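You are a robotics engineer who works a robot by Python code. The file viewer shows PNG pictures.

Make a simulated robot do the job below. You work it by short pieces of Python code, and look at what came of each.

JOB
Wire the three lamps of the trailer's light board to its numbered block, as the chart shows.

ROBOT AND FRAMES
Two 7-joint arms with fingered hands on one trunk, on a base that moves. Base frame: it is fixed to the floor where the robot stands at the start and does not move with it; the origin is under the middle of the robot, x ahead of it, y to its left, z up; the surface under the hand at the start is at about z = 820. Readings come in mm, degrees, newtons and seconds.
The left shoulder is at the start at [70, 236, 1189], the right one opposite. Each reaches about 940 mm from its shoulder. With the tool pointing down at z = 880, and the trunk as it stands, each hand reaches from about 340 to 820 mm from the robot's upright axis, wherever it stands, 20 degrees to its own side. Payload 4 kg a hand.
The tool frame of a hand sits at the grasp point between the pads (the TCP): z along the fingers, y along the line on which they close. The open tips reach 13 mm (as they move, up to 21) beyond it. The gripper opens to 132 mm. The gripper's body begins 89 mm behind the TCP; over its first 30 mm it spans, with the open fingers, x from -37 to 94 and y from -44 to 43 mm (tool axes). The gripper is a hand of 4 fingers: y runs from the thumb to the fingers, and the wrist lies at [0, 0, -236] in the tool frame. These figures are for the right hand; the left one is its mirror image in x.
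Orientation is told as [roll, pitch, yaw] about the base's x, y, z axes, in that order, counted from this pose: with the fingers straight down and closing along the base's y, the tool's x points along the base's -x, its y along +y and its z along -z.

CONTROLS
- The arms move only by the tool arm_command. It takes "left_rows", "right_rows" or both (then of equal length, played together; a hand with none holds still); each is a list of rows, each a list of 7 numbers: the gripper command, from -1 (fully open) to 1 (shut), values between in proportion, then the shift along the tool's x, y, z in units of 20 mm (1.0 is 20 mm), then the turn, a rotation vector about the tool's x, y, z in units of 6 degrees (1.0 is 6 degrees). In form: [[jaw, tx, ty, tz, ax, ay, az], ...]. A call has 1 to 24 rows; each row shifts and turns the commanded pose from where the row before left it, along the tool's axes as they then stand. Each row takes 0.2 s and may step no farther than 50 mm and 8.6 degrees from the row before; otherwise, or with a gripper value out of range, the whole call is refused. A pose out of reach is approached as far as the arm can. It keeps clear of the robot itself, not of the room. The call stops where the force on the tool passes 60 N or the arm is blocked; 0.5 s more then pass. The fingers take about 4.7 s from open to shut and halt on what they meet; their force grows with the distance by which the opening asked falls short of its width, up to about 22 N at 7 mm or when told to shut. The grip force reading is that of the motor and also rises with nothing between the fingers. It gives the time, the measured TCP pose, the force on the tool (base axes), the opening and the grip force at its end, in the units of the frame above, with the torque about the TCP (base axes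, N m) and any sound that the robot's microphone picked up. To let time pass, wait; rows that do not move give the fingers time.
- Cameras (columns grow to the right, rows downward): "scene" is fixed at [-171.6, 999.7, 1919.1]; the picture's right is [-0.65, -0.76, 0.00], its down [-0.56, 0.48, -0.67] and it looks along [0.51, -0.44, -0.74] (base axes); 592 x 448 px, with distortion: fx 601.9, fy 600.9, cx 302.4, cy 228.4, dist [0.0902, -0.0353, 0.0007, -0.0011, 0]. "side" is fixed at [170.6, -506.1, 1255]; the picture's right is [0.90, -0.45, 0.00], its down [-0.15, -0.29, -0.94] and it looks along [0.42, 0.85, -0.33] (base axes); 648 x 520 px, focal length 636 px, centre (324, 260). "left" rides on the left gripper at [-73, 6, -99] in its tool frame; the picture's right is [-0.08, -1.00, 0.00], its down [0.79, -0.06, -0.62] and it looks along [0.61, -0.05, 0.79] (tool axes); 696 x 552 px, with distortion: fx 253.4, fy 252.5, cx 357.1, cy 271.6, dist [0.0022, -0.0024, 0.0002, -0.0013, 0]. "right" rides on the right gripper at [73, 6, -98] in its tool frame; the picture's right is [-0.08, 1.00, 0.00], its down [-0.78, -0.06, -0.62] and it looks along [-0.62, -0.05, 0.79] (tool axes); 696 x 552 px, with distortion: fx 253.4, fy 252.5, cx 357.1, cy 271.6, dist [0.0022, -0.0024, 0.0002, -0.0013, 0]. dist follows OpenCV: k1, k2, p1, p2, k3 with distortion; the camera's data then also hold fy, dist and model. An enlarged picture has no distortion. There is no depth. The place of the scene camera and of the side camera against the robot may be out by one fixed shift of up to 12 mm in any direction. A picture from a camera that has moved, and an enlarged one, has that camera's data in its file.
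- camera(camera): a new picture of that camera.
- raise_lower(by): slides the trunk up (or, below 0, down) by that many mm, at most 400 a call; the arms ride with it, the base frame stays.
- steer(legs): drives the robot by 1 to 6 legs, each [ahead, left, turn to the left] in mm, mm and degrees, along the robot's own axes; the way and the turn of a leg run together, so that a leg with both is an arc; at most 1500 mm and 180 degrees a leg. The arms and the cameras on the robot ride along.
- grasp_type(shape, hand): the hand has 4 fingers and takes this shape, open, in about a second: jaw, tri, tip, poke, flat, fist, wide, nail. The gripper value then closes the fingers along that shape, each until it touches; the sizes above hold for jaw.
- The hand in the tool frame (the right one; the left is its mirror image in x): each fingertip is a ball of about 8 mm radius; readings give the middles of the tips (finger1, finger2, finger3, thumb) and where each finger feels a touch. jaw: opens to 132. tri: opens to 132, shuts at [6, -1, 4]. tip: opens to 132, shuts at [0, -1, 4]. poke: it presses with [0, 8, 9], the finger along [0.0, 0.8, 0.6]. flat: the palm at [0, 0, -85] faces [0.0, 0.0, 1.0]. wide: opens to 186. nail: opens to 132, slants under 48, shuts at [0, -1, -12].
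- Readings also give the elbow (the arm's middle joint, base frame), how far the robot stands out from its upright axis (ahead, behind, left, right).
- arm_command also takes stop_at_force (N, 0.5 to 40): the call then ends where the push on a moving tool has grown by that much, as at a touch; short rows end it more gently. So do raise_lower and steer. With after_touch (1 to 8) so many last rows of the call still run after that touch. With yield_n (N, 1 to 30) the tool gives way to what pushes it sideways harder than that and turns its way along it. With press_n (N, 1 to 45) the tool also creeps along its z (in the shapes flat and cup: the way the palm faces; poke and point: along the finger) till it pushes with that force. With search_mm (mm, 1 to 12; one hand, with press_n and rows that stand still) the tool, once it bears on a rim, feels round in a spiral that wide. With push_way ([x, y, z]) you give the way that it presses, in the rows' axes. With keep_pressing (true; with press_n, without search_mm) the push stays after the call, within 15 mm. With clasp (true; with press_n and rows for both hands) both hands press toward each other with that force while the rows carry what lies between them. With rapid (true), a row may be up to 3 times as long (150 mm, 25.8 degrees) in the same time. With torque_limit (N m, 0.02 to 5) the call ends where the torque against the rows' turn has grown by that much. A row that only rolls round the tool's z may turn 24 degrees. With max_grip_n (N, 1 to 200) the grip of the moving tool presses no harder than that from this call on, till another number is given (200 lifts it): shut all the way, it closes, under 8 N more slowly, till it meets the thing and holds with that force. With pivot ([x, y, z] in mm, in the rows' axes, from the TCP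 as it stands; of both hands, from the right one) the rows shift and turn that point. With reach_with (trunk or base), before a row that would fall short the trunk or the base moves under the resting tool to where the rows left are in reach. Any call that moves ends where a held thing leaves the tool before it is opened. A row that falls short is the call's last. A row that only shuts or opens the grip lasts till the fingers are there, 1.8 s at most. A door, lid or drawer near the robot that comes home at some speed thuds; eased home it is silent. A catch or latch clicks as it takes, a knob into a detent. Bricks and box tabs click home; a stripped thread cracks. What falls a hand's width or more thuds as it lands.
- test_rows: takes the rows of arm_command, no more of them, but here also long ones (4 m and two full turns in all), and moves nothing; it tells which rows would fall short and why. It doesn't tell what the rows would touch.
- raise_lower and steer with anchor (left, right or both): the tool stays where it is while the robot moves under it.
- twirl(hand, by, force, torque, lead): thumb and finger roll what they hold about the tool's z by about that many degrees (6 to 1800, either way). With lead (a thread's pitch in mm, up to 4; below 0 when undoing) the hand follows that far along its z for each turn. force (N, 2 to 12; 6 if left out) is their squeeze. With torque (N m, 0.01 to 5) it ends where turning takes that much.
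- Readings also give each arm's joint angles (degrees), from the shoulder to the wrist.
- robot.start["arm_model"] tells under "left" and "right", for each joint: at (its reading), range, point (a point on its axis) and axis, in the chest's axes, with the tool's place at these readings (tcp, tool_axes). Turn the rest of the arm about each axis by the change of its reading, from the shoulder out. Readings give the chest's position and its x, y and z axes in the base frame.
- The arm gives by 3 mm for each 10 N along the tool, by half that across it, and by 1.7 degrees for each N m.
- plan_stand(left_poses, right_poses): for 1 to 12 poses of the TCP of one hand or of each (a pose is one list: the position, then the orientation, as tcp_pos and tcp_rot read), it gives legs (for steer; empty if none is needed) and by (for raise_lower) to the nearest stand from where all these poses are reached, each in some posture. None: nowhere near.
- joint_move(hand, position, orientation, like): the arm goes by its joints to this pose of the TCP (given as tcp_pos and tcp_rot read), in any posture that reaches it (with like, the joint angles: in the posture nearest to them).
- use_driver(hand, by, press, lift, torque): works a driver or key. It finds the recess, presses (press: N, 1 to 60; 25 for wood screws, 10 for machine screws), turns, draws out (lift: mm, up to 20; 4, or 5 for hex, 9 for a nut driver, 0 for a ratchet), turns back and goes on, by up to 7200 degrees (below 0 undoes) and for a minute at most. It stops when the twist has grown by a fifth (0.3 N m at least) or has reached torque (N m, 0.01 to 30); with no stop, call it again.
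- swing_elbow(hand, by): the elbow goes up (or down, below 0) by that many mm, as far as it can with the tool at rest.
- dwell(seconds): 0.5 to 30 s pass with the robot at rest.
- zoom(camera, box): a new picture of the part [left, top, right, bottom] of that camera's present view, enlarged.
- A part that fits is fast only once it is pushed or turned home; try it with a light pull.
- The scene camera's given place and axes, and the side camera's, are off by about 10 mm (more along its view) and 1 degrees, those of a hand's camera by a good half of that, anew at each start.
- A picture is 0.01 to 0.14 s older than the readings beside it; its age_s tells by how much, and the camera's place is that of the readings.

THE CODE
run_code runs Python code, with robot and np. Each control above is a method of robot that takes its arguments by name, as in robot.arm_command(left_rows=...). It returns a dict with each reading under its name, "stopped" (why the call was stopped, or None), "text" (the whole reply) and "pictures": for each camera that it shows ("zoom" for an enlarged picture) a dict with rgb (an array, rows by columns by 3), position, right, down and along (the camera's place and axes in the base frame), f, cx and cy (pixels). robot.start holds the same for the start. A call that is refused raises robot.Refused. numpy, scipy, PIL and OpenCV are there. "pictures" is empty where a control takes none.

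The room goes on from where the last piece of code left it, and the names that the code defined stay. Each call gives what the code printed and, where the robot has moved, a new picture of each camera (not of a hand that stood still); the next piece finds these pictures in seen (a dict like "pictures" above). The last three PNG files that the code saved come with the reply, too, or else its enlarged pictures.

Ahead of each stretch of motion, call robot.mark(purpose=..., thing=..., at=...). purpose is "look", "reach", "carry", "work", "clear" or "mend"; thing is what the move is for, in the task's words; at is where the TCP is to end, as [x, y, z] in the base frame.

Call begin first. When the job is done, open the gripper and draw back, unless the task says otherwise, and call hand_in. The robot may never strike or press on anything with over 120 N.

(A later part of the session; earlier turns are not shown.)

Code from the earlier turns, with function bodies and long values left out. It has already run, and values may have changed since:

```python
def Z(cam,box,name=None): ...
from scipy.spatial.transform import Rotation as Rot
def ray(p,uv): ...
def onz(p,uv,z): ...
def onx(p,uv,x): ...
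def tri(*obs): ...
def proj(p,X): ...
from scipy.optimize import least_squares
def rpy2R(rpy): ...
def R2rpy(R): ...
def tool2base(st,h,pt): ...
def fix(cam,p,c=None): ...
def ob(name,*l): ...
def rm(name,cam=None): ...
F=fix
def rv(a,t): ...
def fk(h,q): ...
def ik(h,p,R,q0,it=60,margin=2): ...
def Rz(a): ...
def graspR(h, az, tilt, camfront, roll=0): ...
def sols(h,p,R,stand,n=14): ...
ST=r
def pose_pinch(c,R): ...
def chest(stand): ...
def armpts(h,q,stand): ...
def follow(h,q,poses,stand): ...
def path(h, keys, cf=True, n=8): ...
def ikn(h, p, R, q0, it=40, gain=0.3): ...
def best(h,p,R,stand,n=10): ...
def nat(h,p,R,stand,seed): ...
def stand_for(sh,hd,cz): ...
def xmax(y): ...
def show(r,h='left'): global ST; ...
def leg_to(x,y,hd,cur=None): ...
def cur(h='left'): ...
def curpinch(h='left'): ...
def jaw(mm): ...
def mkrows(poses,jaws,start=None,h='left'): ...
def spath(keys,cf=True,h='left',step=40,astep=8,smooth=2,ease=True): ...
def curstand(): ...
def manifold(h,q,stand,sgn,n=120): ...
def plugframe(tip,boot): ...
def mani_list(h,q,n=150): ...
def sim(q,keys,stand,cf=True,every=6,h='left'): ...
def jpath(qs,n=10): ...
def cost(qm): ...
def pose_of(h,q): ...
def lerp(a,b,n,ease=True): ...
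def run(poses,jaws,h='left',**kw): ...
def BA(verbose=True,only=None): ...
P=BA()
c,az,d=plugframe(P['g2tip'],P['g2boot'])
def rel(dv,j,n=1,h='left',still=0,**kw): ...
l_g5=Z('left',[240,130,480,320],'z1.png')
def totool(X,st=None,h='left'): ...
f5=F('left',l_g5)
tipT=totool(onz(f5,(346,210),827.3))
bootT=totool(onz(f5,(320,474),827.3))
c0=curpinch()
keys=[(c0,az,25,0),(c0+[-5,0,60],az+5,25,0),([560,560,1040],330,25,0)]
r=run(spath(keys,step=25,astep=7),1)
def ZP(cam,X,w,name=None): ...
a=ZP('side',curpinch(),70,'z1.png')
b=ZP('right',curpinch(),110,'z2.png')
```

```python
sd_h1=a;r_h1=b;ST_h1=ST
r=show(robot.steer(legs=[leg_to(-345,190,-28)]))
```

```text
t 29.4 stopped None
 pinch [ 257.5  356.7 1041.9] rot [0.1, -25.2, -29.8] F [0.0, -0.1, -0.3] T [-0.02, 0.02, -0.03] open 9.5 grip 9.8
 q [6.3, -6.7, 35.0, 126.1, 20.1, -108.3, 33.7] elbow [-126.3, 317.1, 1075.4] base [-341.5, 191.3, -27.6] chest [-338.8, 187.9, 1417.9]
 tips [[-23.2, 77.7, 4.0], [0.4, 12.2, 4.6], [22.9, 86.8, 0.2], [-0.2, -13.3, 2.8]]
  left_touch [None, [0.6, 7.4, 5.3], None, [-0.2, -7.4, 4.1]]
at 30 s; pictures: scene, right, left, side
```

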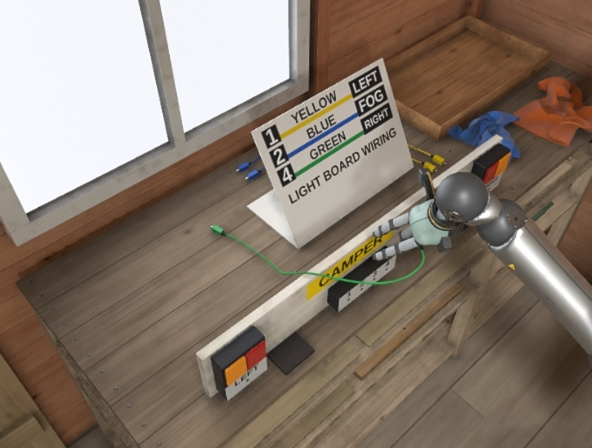

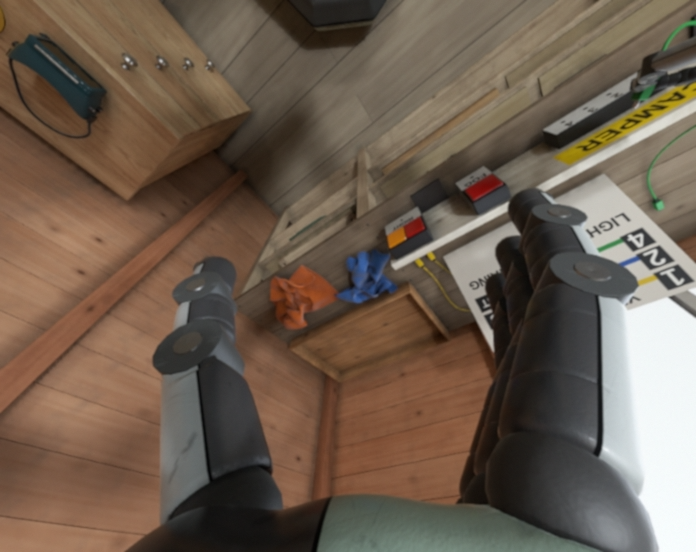

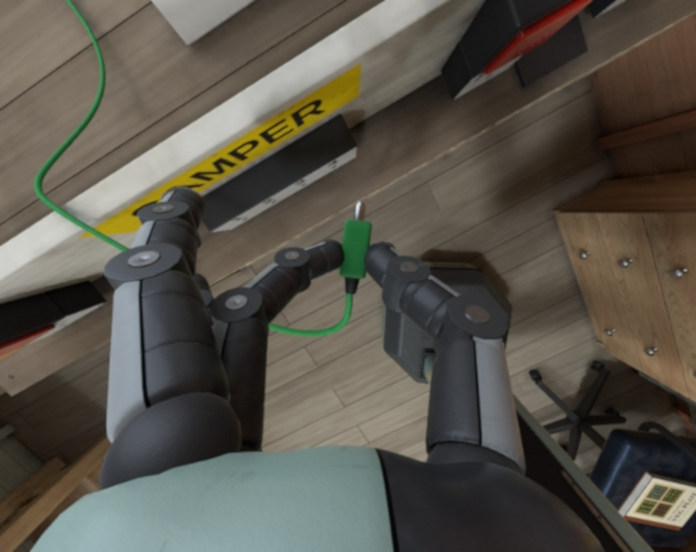

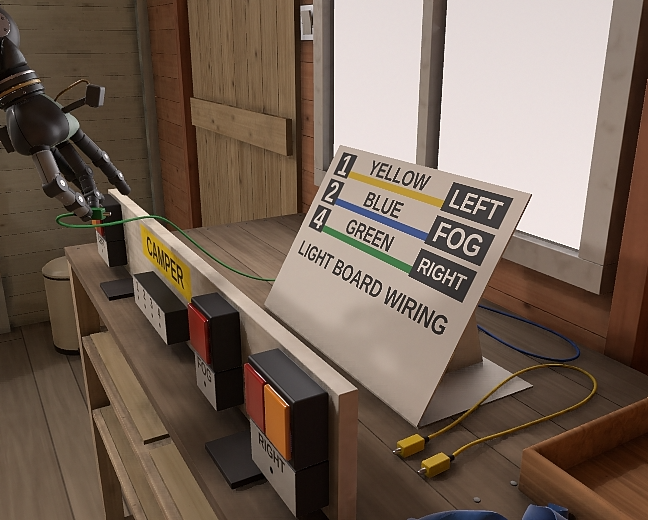

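```python
l_s1=Z('left',[230,120,370,231],'z3.png')
AZ=3.15;NV=np.array([np.cos(np.radians(AZ)),np.sin(np.radians(AZ)),0]);LV=np.array([-NV[1],NV[0],0])
def alignR(R,axT):
    a=R@axT;a/=np.linalg.norm(a);v=np.cross(a,NV);s=np.linalg.norm(v)
    return rv(v/s,np.arctan2(s,a@NV))@R
def tip_pose(X,R): return np.array(X,float)-R@tipT,R
def curtip(): return tool2base(ST,'left',tipT)
def bez(a,via,b,n):
    ps=lerp(a,b,n);w=np.ones(n);w[0]=w[-1]=.5;u=np.cumsum(w)/w.sum()
    return [((1-s)**2*a[0]+2*s*(1-s)*np.array(via)+s*s*b[0],R) for s,(p,R) in zip(u,ps)]
axT=tipT-bootT
Ri=alignR(graspR('left',AZ,25,True,23),axT)
tgt=tip_pose(P['s4']-18*NV,Ri)
ps=bez(cur(),tgt[0]-45*NV+[0,0,20],tgt,12)
print(follow('left',np.array(ST['left_joint angles']),ps,curstand())[-1])
robot.mark(purpose='carry',thing='green plug to socket 4',at=tgt[0].tolist())
r=run(ps,1);print(curtip())
l_i1=Z('left',[270,130,450,273],'z1.png');sd_i1=ZP('side',P['s4']-20*NV,80,'z2.png')
```

```text
(array([  6.552,  33.153, -35.033,  92.973,  48.962, -88.063, 102.582]), np.float64(0.002236106863788606))
t 33.2 stopped None
 pinch [290.5 338.8 869.2] rot [25.2, -23.2, -5.6] F [0.7, -0.2, -0.3] T [-0.04, 0.01, -0.02] open 9.3 grip 9.9
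 q [7.5, 33.5, -36.5, 93.0, 51.9, -88.6, 101.0] elbow [-31.2, 494.8, 1127.5] base [-341.4, 191.4, -27.6] chest [-338.2, 190.0, 1419.1]
 tips [[-22.8, 77.5, 3.0], [0.4, 12.2, 4.6], [22.9, 86.8, 0.2], [-0.2, -13.3, 2.8]]
  left_touch [None, [-0.7, 7.1, 4.6], None, [0.2, -6.8, 4.2]]
  left joints allow a turn about the tool's z of [360.0, -110.0]
[316.651 340.234 865.161]
at 33 s; pictures: scene, left, side, z3.png, z1.png, z2.png
```

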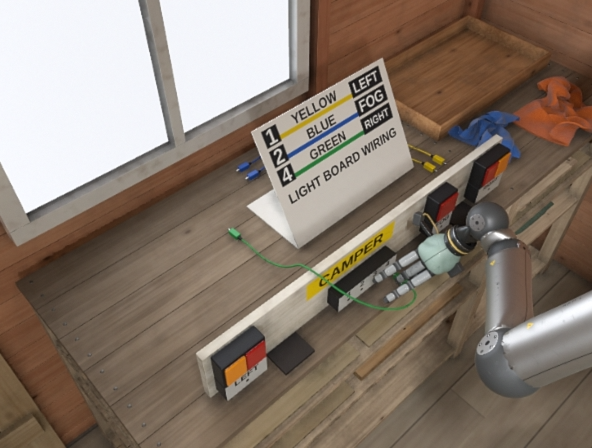

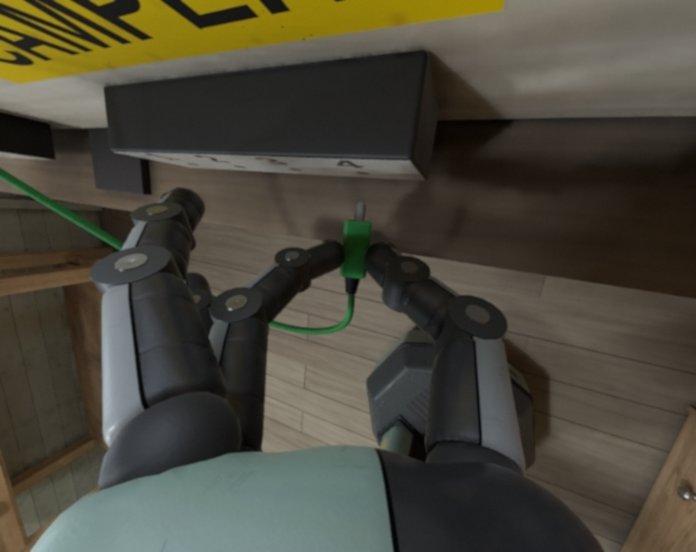

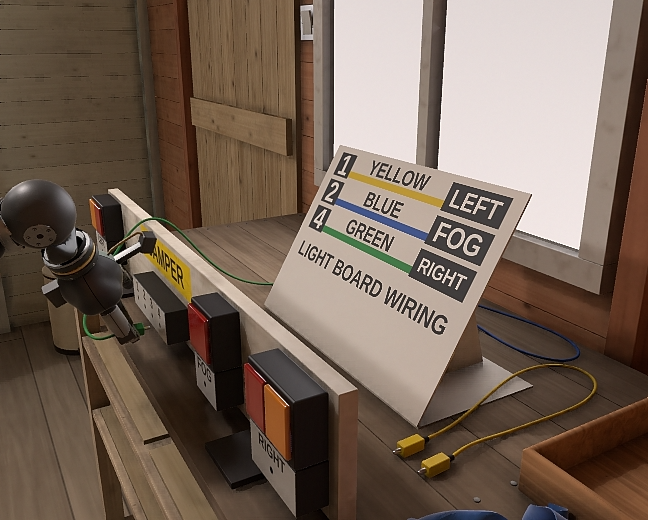

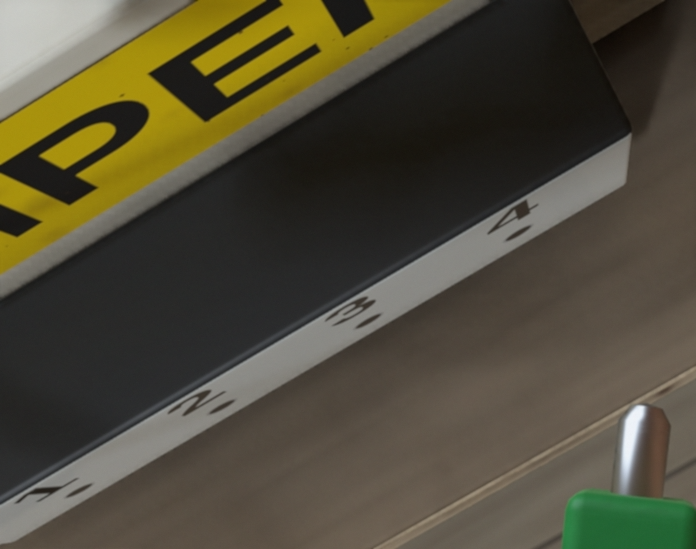

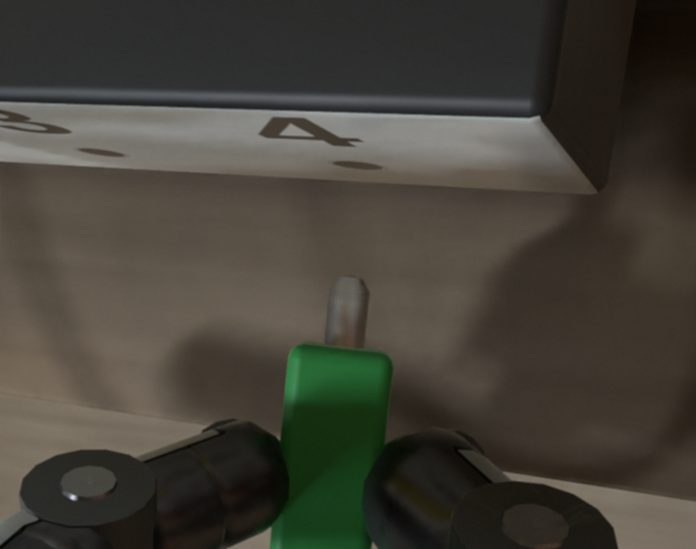

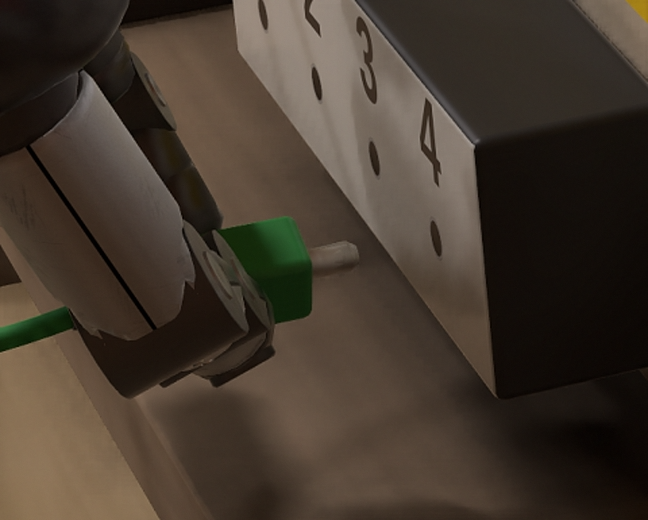

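```python
ob('s4',('left',l_s1,(518,233.5)),('left',l_i1,(357.5,165.5)))
ob('s3',('left',l_s1,(369,321)),('left',l_i1,(101.5,152)))
ob('s2',('left',l_s1,(222,406.5)));ob('s1',('left',l_s1,(78.5,490.5)))
P=BA(only=['s1','s2','s3','s4','sF','sR','sL','g2tip'])
def offs(lp,sp,tl,ts,hl,hs,cam2='side'):
    A=F('left',lp);B=F(cam2,sp)
    T,e1=tri((A,tl),(B,ts));H,e2=tri((A,hl),(B,hs));d=H-T
    print('tip',T,e1,'hole',H,e2,'offset n,l,z',np.round([d@NV,d@LV,d[2]],2),'tipT',totool(T));return T,H
T,H=offs(l_i1,sd_i1,(349.5,277),(356.5,253),(357.5,165.5),(436,238))
print('boot',tri((F('left',seen['left']),(351,293.5)),(F('side',sd_i1),(74,316))))
```

```text
scene [ -7.23  12.43 -10.58  -0.23  -0.53  -1.13]
side [ 1.38  1.54 -1.85  0.06  0.09  0.16]
left [ 3.15  1.45 -6.56 -0.28 -0.29 -0.17]
right [-1.89 -2.34 -1.48 -0.46 -0.65  0.34]
last shots [[-0.16 -0.35 -0.1   0.01 -0.01  0.01]
 [-0.09  0.4   0.1  -0.02 -0.   -0.01]
 [ 0.41 -0.94 -0.39  0.02  0.01  0.  ]]
s1 [325.7 463.  865.7] [('sc', 0.2), ('si', 0.1), ('le', 0.0)]
s2 [327.9 423.1 865.6] [('sc', 0.2), ('si', 0.1), ('le', 0.0)]
s3 [329.9 383.1 865.7] [('sc', 0.1), ('si', 0.1), ('le', 0.1), ('le', 0.1)]
s4 [332.1 343.3 865.6] [('sc', 0.2), ('si', 0.2), ('le', 0.1), ('le', 0.2)]
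sF [342.5 153.2 865.8] [('sc', 0.2), ('si', 0.1)]
sR [352.7 -31.9 865.7] [('sc', 0.2), ('si', 0.0)]
sL [310.7 738.5 865.7] [('sc', 0.1), ('si', 0.5)]
g2tip [626.4 560.5 827.6] [('sc', 0.4), ('ri', 0.3), ('le', 0.2), ('ri', 0.6), ('sc', 0.4), ('le', 0.3), ('le', 0.1)]
tip [317.4 342.  866.4] [0.6, 0.6] hole [331.6 343.6 865.6] [0.7, 0.7] offset n,l,z [14.27  0.82 -0.8 ] tipT [-23.21   -0.753  18.696]
boot (array([268.4, 339.1, 866.5]), [1.0, 1.0])
at 33 s; pictures: none, as the robot has not moved
```

```python
r=rel(H-T-2.5*NV,1,3)
l_i2=Z('left',[300,150,416,242],'z1.png');sd_i2=ZP('side',P['s4']-10*NV,60,'z2.png')
print(proj(F('left',l_i2),H),proj(F('side',sd_i2),H))
```

```text
t 34.3 stopped None
 pinch [300.4 341.9 868. ] rot [25.2, -23.4, -5.7] F [-0.4, 0.5, -0.4] T [-0.01, 0.02, -0.01] open 9.3 grip 9.8
 q [7.5, 31.9, -33.7, 91.1, 50.5, -87.1, 99.4] elbow [-33.6, 484.1, 1121.6] base [-341.4, 191.3, -27.6] chest [-338.4, 190.1, 1419.1]
 tips [[-22.8, 77.5, 3.0], [0.4, 12.2, 4.6], [22.9, 86.8, 0.2], [-0.2, -13.3, 2.8]]
  left_touch [None, [0.3, 7.4, 4.9], None, [-0.1, -7.3, 4.1]]
  left joints allow a turn about the tool's z of [360.0, -140.0]
[379.427 264.478] [403.656 252.841]
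at 34 s; pictures: scene, left, side, z1.png, z2.png
```

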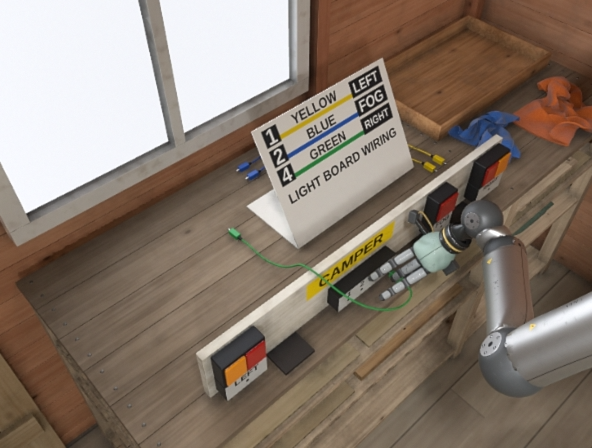

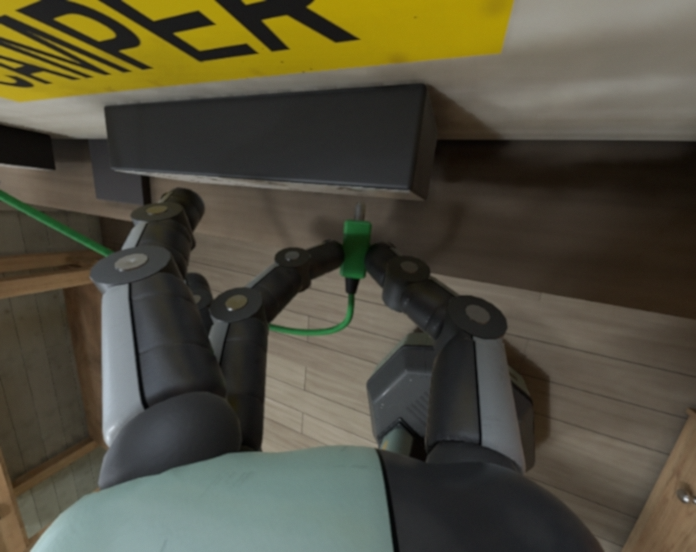

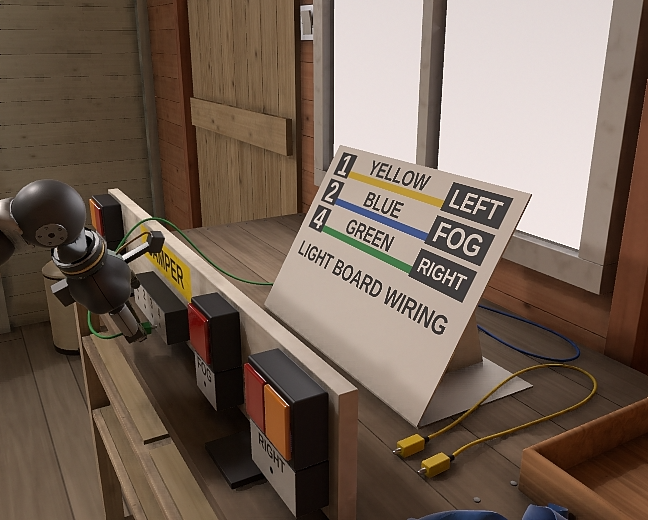

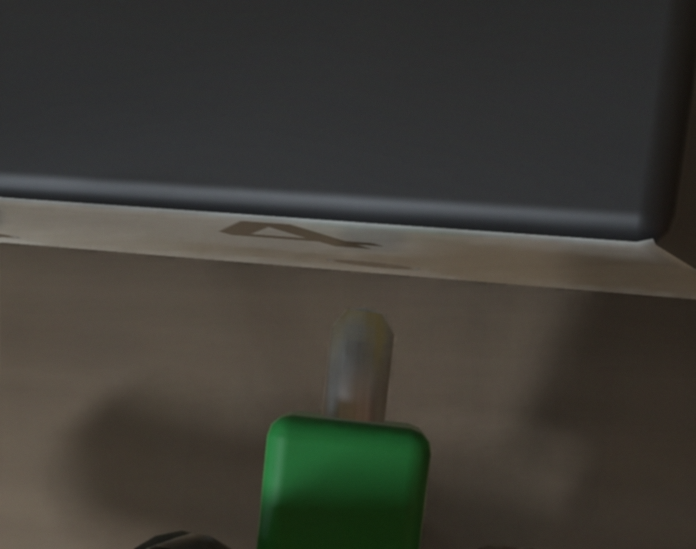

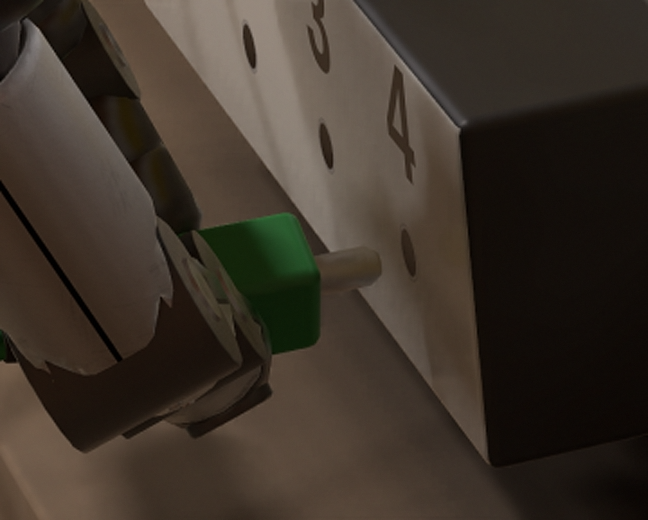

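```python
T,H=offs(l_i2,sd_i2,(364,309),(378,265),(376,264),(408,253))
def push(off,j=1,depth=12,f=8,step=1.5):
    p,R=cur();n=off@NV;first=off-min(n,1.5)*NV;k=int(np.ceil((min(n,1.5)+depth)/step))
    mk=lambda v:[j]+(R.T@v/20).tolist()+[0,0,0]
    m=max(1,int(np.ceil(np.linalg.norm(first)/4)))
    return show(robot.arm_command(left_rows=[mk(first/m)]*m+[mk(step*NV)]*k,stop_at_force=f))
robot.mark(purpose='work',thing='green plug into socket 4',at=(cur()[0]+H-T+10*NV).tolist())
r=push(H-T)
l_i3=Z('left',[270,160,450,303],'z1.png');sd_i3=ZP('side',P['s4']-10*NV,60,'z2.png')
```

```text
tip [328.1 344.9 864. ] [0.2, 0.2] hole [331.9 343.9 865.3] [0.3, 0.3] offset n,l,z [ 3.74 -1.21  1.3 ] tipT [-23.41   -1.456  20.024]
t 36.5 stopped stopped in row 9 (left hand): the force on the tool changed by as much as was asked; the commanded pose now lies on the row's line, as far along as the tool got
 pinch [310.2 341.5 868.3] rot [25.1, -22.9, -5.7] F [-1.3, -1.3, 0.8] T [-0.01, 0.03, -0.04] open 9.8 grip 22.3
 q [8.2, 30.5, -31.7, 89.5, 49.2, -86.5, 98.1] elbow [-33.3, 474.5, 1119.6] base [-341.3, 191.3, -27.6] chest [-338.2, 190.1, 1419.0]
 tips [[-22.8, 77.5, 3.0], [0.4, 12.2, 4.6], [22.9, 86.8, 0.2], [-0.4, -13.4, 3.0]]
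  left_touch [None, [-0.7, 6.6, 4.6], None, [0.2, -7.0, 3.1]]
  left joints allow a turn about the tool's z of [360.0, -140.0]
  stopped in row 9 (left hand) the force on the tool changed by as much as was asked; the commanded pose now lies on the row's line, as far along as the tool got
at 37 s; pictures: scene, left, side, z1.png, z2.png
```

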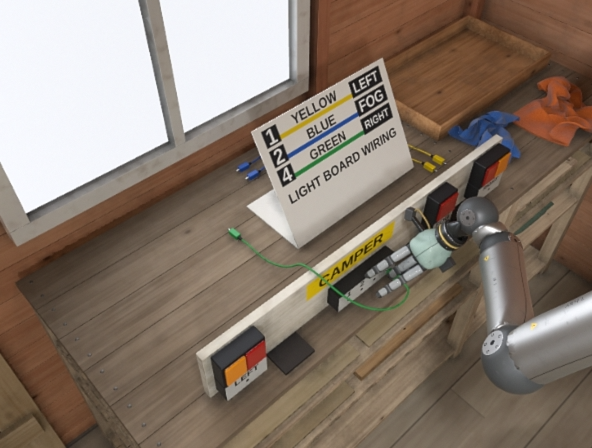

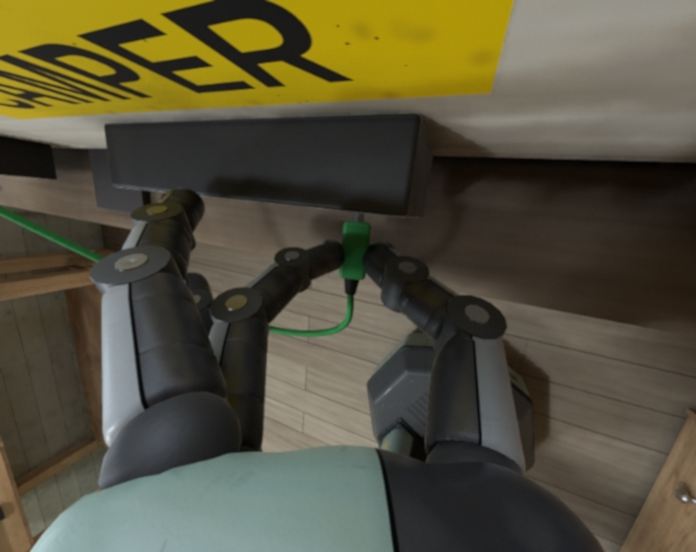

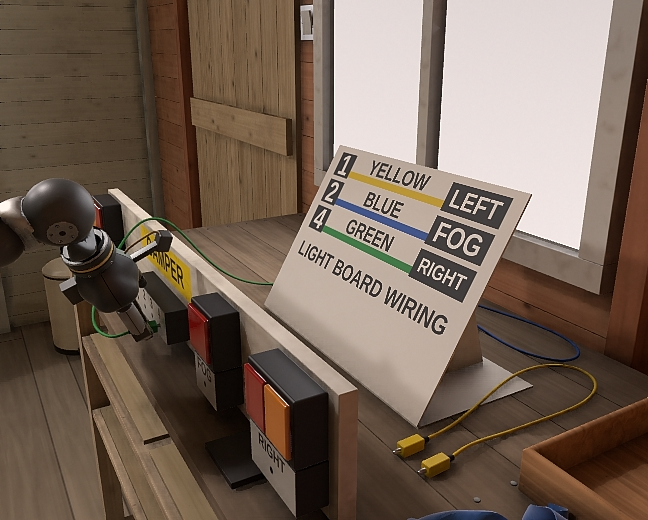

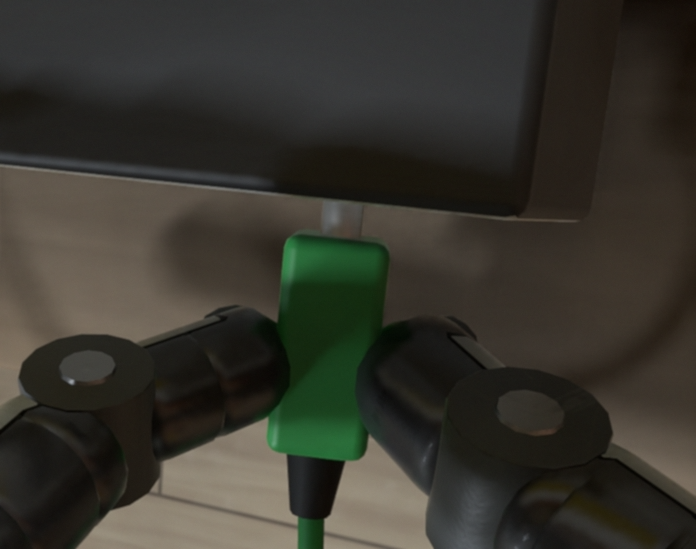

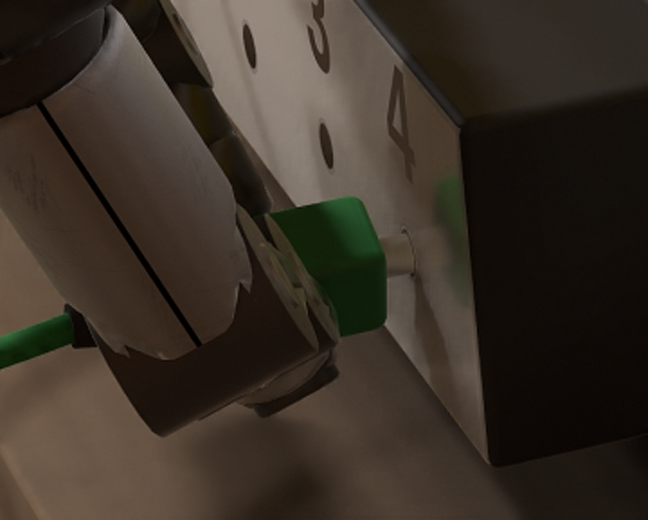

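```python
def press(f,n=6,j=1,**kw):
    p,R=cur();r=robot.arm_command(left_rows=[[j,0,0,0,0,0,0]]*n,press_n=f,push_way=(R.T@NV).tolist(),**kw);show(r)
    print([l for l in r['text'].split('\n') if not l.startswith(('left_','right_','chest','robot x','trunk','stands'))]);return r
r=press(16,7)
l_i3=Z('left',[270,160,450,303],'z1.png');sd_i3=ZP('side',P['s4']-10*NV,60,'z2.png')
```

```text
t 38.2 stopped None
 pinch [314.7 340.8 868.2] rot [25.1, -22.7, -5.6] F [-13.1, -2.1, 0.3] T [0.0, 0.02, 0.03] open 10.3 grip 22.6
 q [8.9, 29.4, -30.3, 87.7, 48.3, -85.8, 97.4] elbow [-33.0, 474.0, 1114.2] base [-341.5, 191.3, -27.6] chest [-340.1, 190.2, 1419.1]
 tips [[-23.2, 76.3, 3.8], [0.4, 12.2, 4.6], [23.7, 87.9, -0.8], [0.3, -13.6, 1.6]]
  left_mean force [-9.58, -1.23, 0.95]
  left_touch [None, [0.4, 6.6, 3.6], None, [0.3, -7.3, 2.7]]
  right_mean force [-0.09, 0.11, -0.12]
  left joints allow a turn about the tool's z of [360.0, -140.0]
  heard snap
['clock: 38.2', "left joints allow a turn about the tool's z of: [360.0, -140.0]", 'heard: snap']
at 38 s; pictures: scene, left, side, z1.png, z2.png
```

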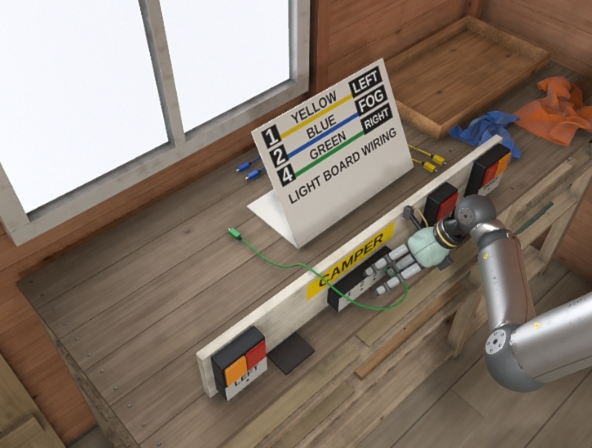

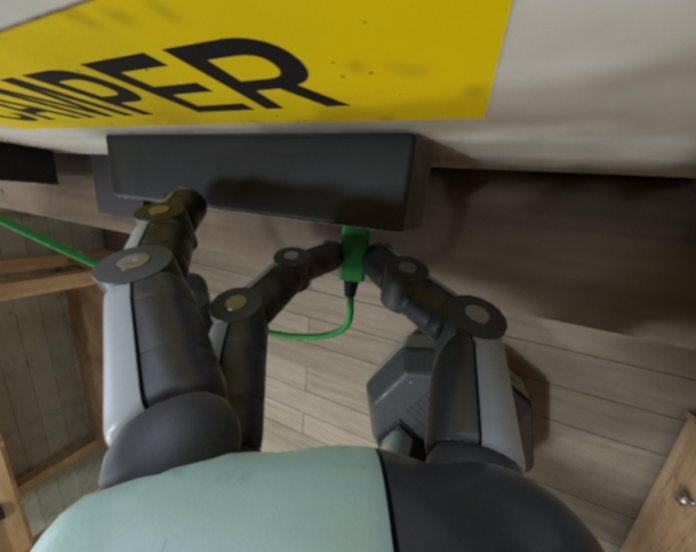

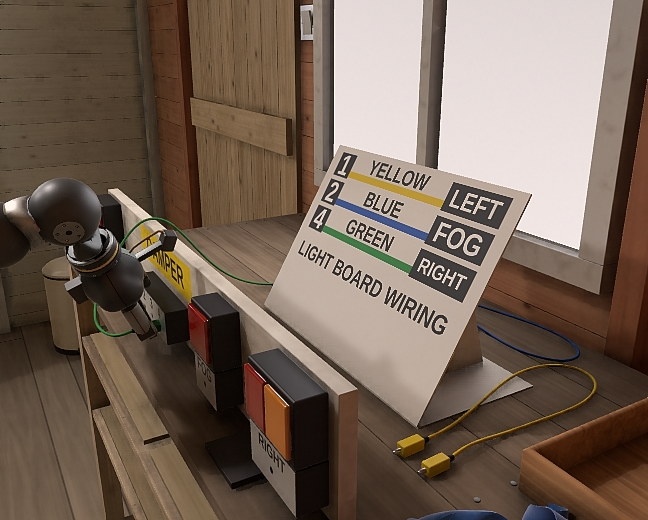

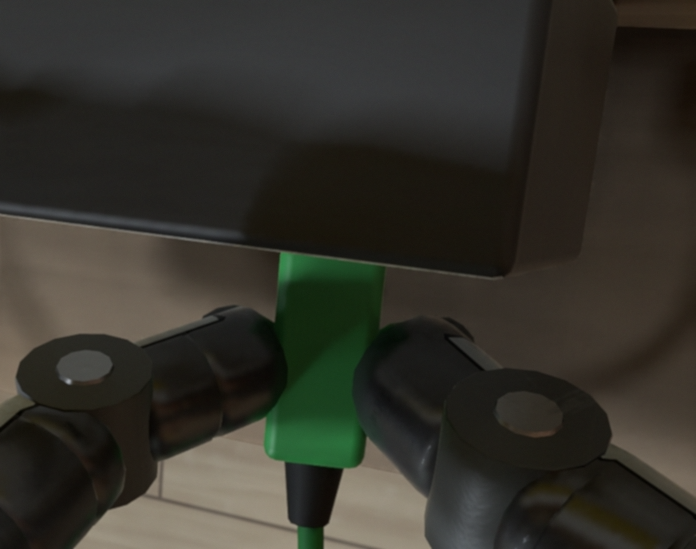

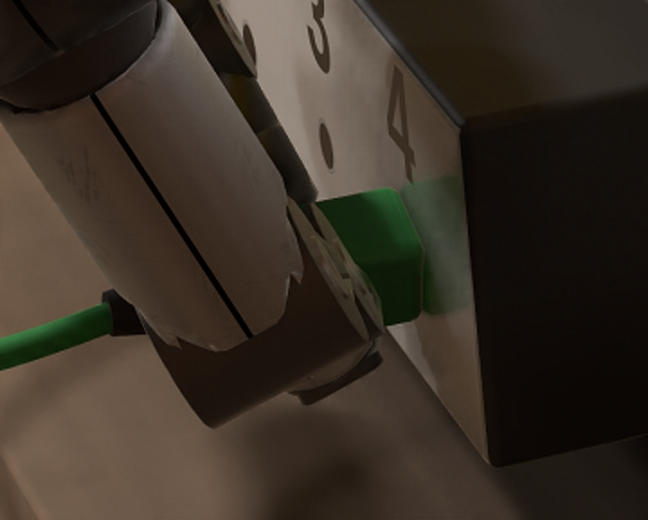

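```python
def tug(f=3,n=6):
    p,R=cur();return show(robot.arm_command(left_rows=[[1,0,0,0,0,0,0]]*n,press_n=f,push_way=(-R.T@NV).tolist()))
r=tug()
sd_i3=ZP('side',P['s4']-10*NV,60,'z2.png');sc_g7=Z('scene',[190,200,289,275],'z1.png');Z('scene',[280,200,480,350],'z3.png');
```

```text
t 39.6 stopped None
 pinch [313.8 341.3 868.8] rot [25.4, -23.5, -5.7] F [7.3, -1.0, -1.0] T [0.01, -0.04, -0.05] open 9.6 grip 21.9
 q [8.3, 30.5, -31.6, 89.2, 49.5, -85.9, 98.0] elbow [-31.5, 477.1, 1117.8] base [-341.4, 191.4, -27.6] chest [-336.0, 189.7, 1418.4]
 tips [[-23.2, 76.3, 3.8], [0.4, 10.4, 5.1], [23.7, 87.9, -0.8], [0.0, -13.9, 2.9]]
  left_mean force [2.11, -0.81, -1.63]
  left_touch [None, [-0.2, 7.0, 3.6], None, [0.0, -7.3, 3.0]]
  right_mean force [-0.14, 0.1, 0.11]
  left joints allow a turn about the tool's z of [360.0, -140.0]
at 40 s; pictures: scene, side, z2.png, z1.png, z3.png
```

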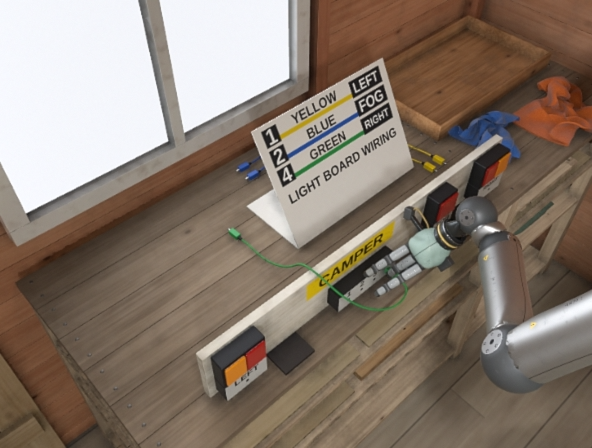

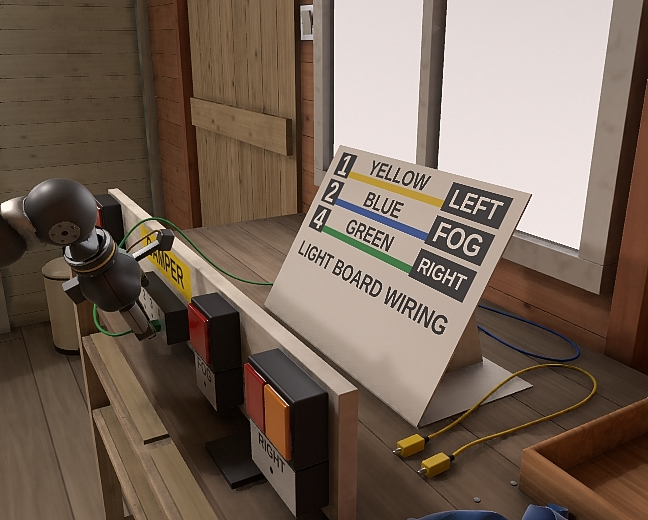

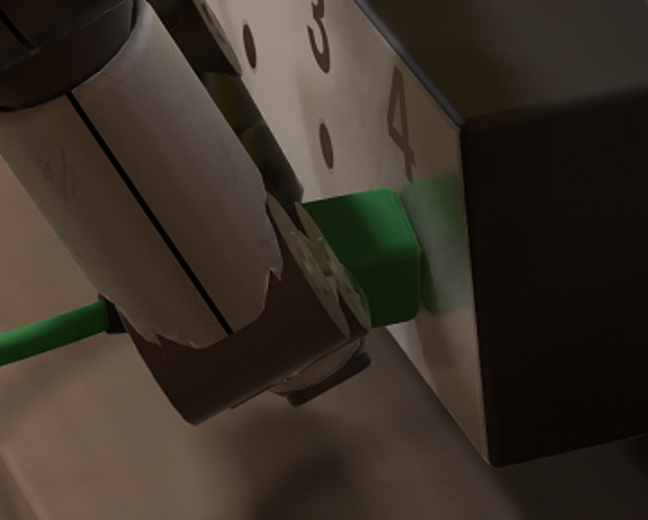

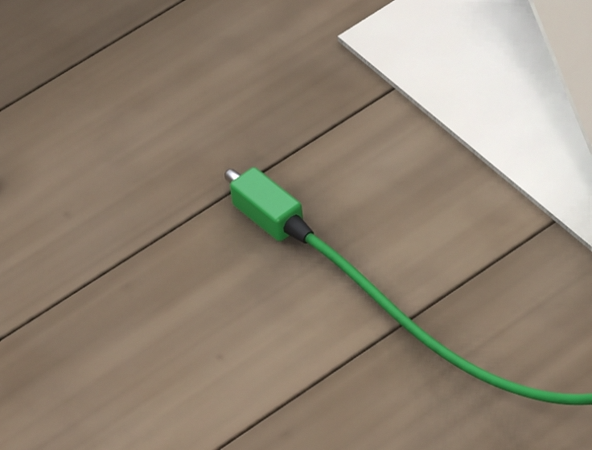

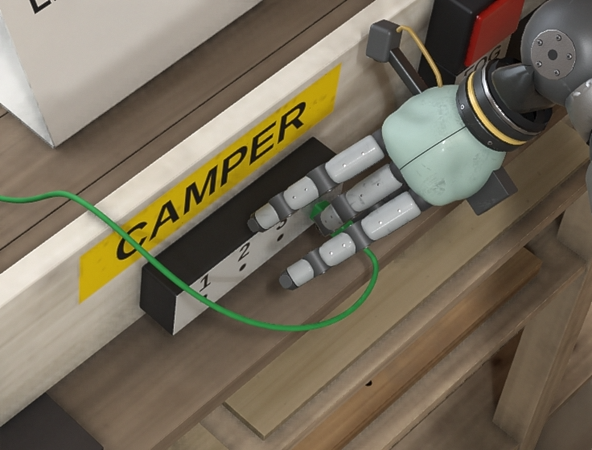

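```python
f_=F('scene',sc_g7);c,az,d=plugframe(onz(f_,(228,173),827.3),onz(f_,(310,237),827.3));print(c,az)
def curkey(h='left'):
    p,R=cur(h)
    def f(v): return np.degrees(Rot.from_matrix(graspR(h,v[0],v[1],True,v[2]).T@R).as_rotvec())
    a0=np.degrees(np.arctan2(-R[1,0],-R[0,0]));v=least_squares(f,[a0,25,0]).x
    return (curpinch(h),v[0],v[1],v[2])
robot.mark(purpose='clear',thing='green plug in socket 4',at=[300,450,1050])
r=show(robot.arm_command(left_rows=[[jaw(28),0,0,0,0,0,0]]))
sd_i3=ZP('side',P['s4']-10*NV,60,'z2.png')
k=curkey();R=cur()[1]
r=run(spath([k,(k[0]-R[:,2]*45+[0,0,10],)+k[1:],([285,370,1030],8,25,5),([320,450,1050],az,25,0)],step=35),jaw(28))
robot.mark(purpose='reach',thing='green lead, second plug',at=[c[0],c[1],835])
r=show(robot.steer(legs=[leg_to(-90,265,-27.6)]))
sd_i4=ZP('side',P['s4']-10*NV,60,'z3.png');sc_g7=Z('scene',[190,200,289,275],'z1.png')
```

```text
[658.513 525.385 827.3  ] 6.627429700642144
t 42.2 stopped None
 pinch [314.3 341.6 868.8] rot [25.2, -23.5, -5.7] F [-0.6, 0.6, -0.2] T [0.02, -0.01, -0.02] open 28.6 grip 0.0
 q [8.3, 30.2, -31.2, 88.9, 49.2, -85.7, 97.7] elbow [-33.1, 474.0, 1117.2] base [-341.4, 191.4, -27.6] chest [-337.1, 189.3, 1418.8]
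 tips [[-22.9, 101.8, -12.2], [-0.2, 21.6, 4.9], [22.6, 101.9, -12.1], [-0.2, -24.0, 3.4]]
  left_mean force [-0.26, -0.75, 0.11]
  right_mean force [0.18, -0.07, -0.15]
  left joints allow a turn about the tool's z of [360.0, -140.0]
t 44.5 stopped None
 pinch [ 318.2  449.7 1050.6] rot [-0.1, -24.6, 6.5] F [-0.5, 0.3, -0.3] T [0.0, -0.02, -0.03] open 28.8 grip 0.1
 q [1.1, 26.2, 14.6, 114.6, 63.0, -107.7, 54.4] elbow [-64.7, 491.0, 1110.4] base [-341.4, 191.4, -27.6] chest [-337.1, 189.7, 1418.8]
 tips [[-22.9, 101.8, -12.2], [-0.2, 21.6, 4.9], [22.6, 101.9, -12.1], [-0.3, -23.6, 2.5]]
  left joints allow a turn about the tool's z of [280.0, -120.0]
t 47.0 stopped None
 pinch [ 570.7  529.2 1050.8] rot [0.0, -24.5, 6.6] F [-0.3, 0.3, 0.1] T [0.0, -0.01, 0.03] open 28.8 grip 0.0
 q [0.9, 26.5, 14.3, 114.9, 63.0, -107.8, 54.8] elbow [188.4, 572.0, 1114.2] base [-89.3, 264.7, -27.6] chest [-82.7, 268.2, 1419.3]
 tips [[-22.9, 101.8, -12.2], [-0.2, 21.6, 4.9], [22.6, 101.9, -12.1], [-0.3, -23.6, 2.5]]
at 47 s; pictures: scene, right, left, side, z2.png, z3.png, z1.png
```

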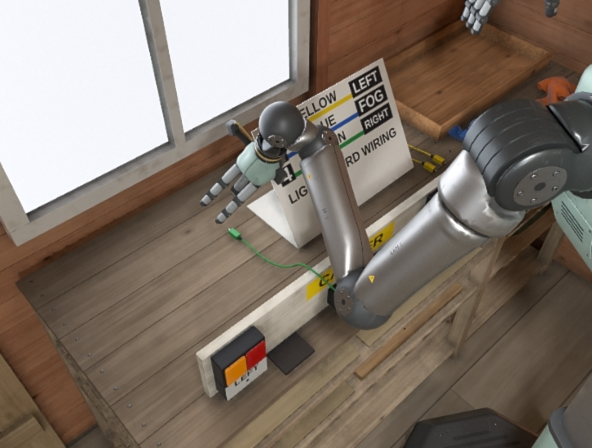

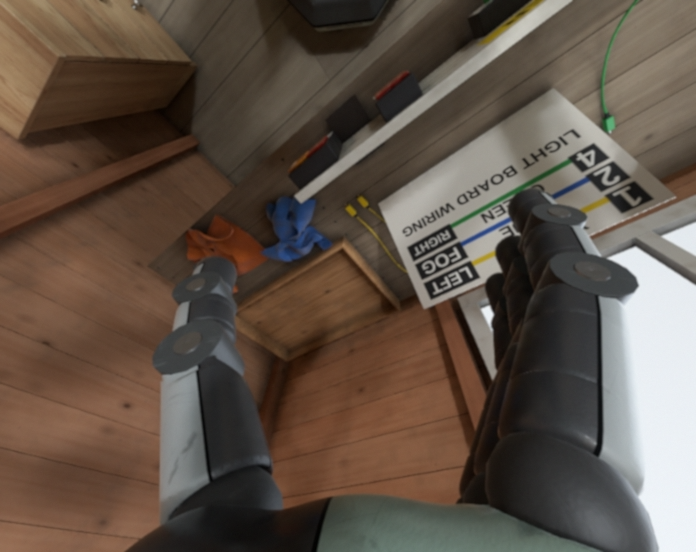

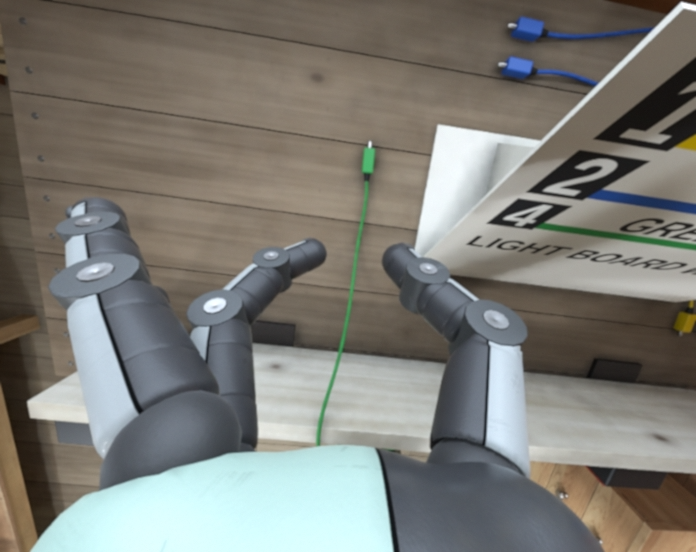

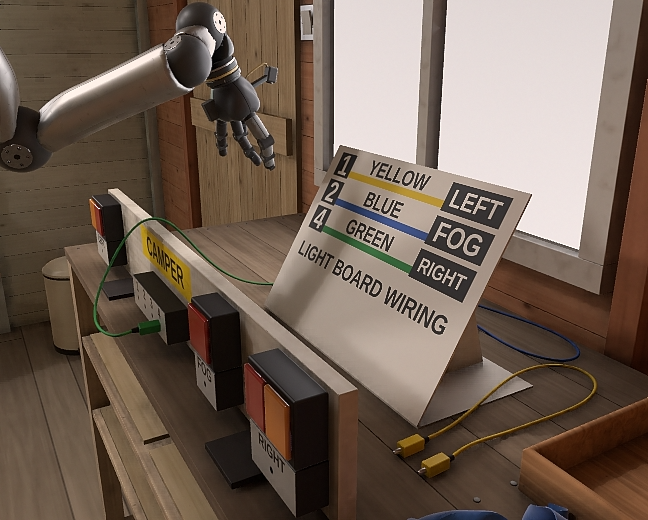

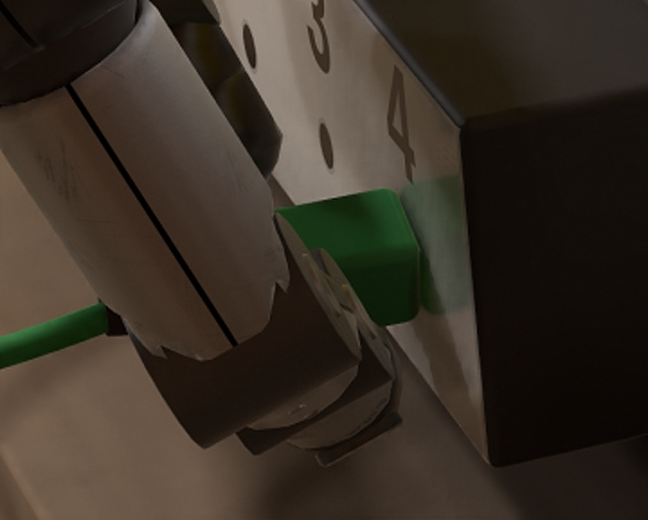

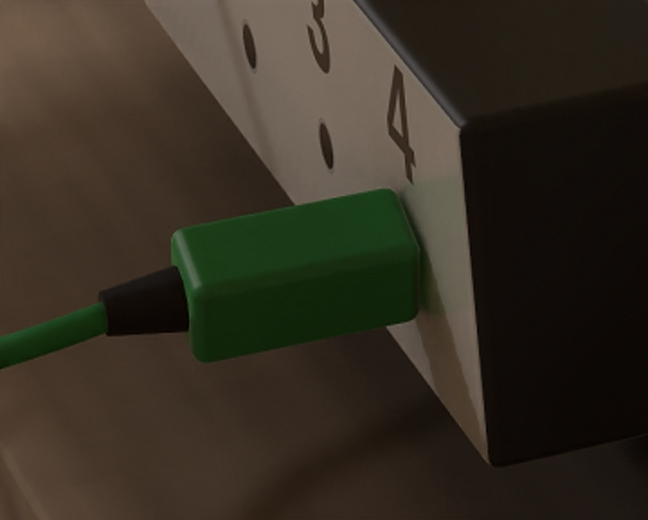

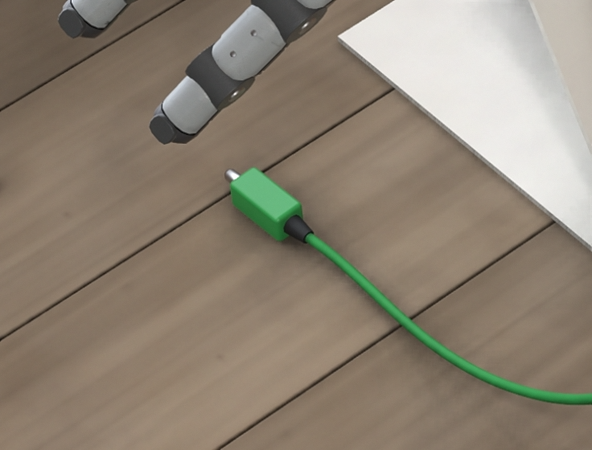

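```python
L4=seen['left'];l_g8=Z('left',[330,110,446,202],'z1.png');l_b3=Z('left',[480,0,596,92],'z2.png');l_b4=Z('left',[420,0,696,219],'z3.png')
```

```text
at 47 s; pictures: z1.png, z2.png, z3.png
```

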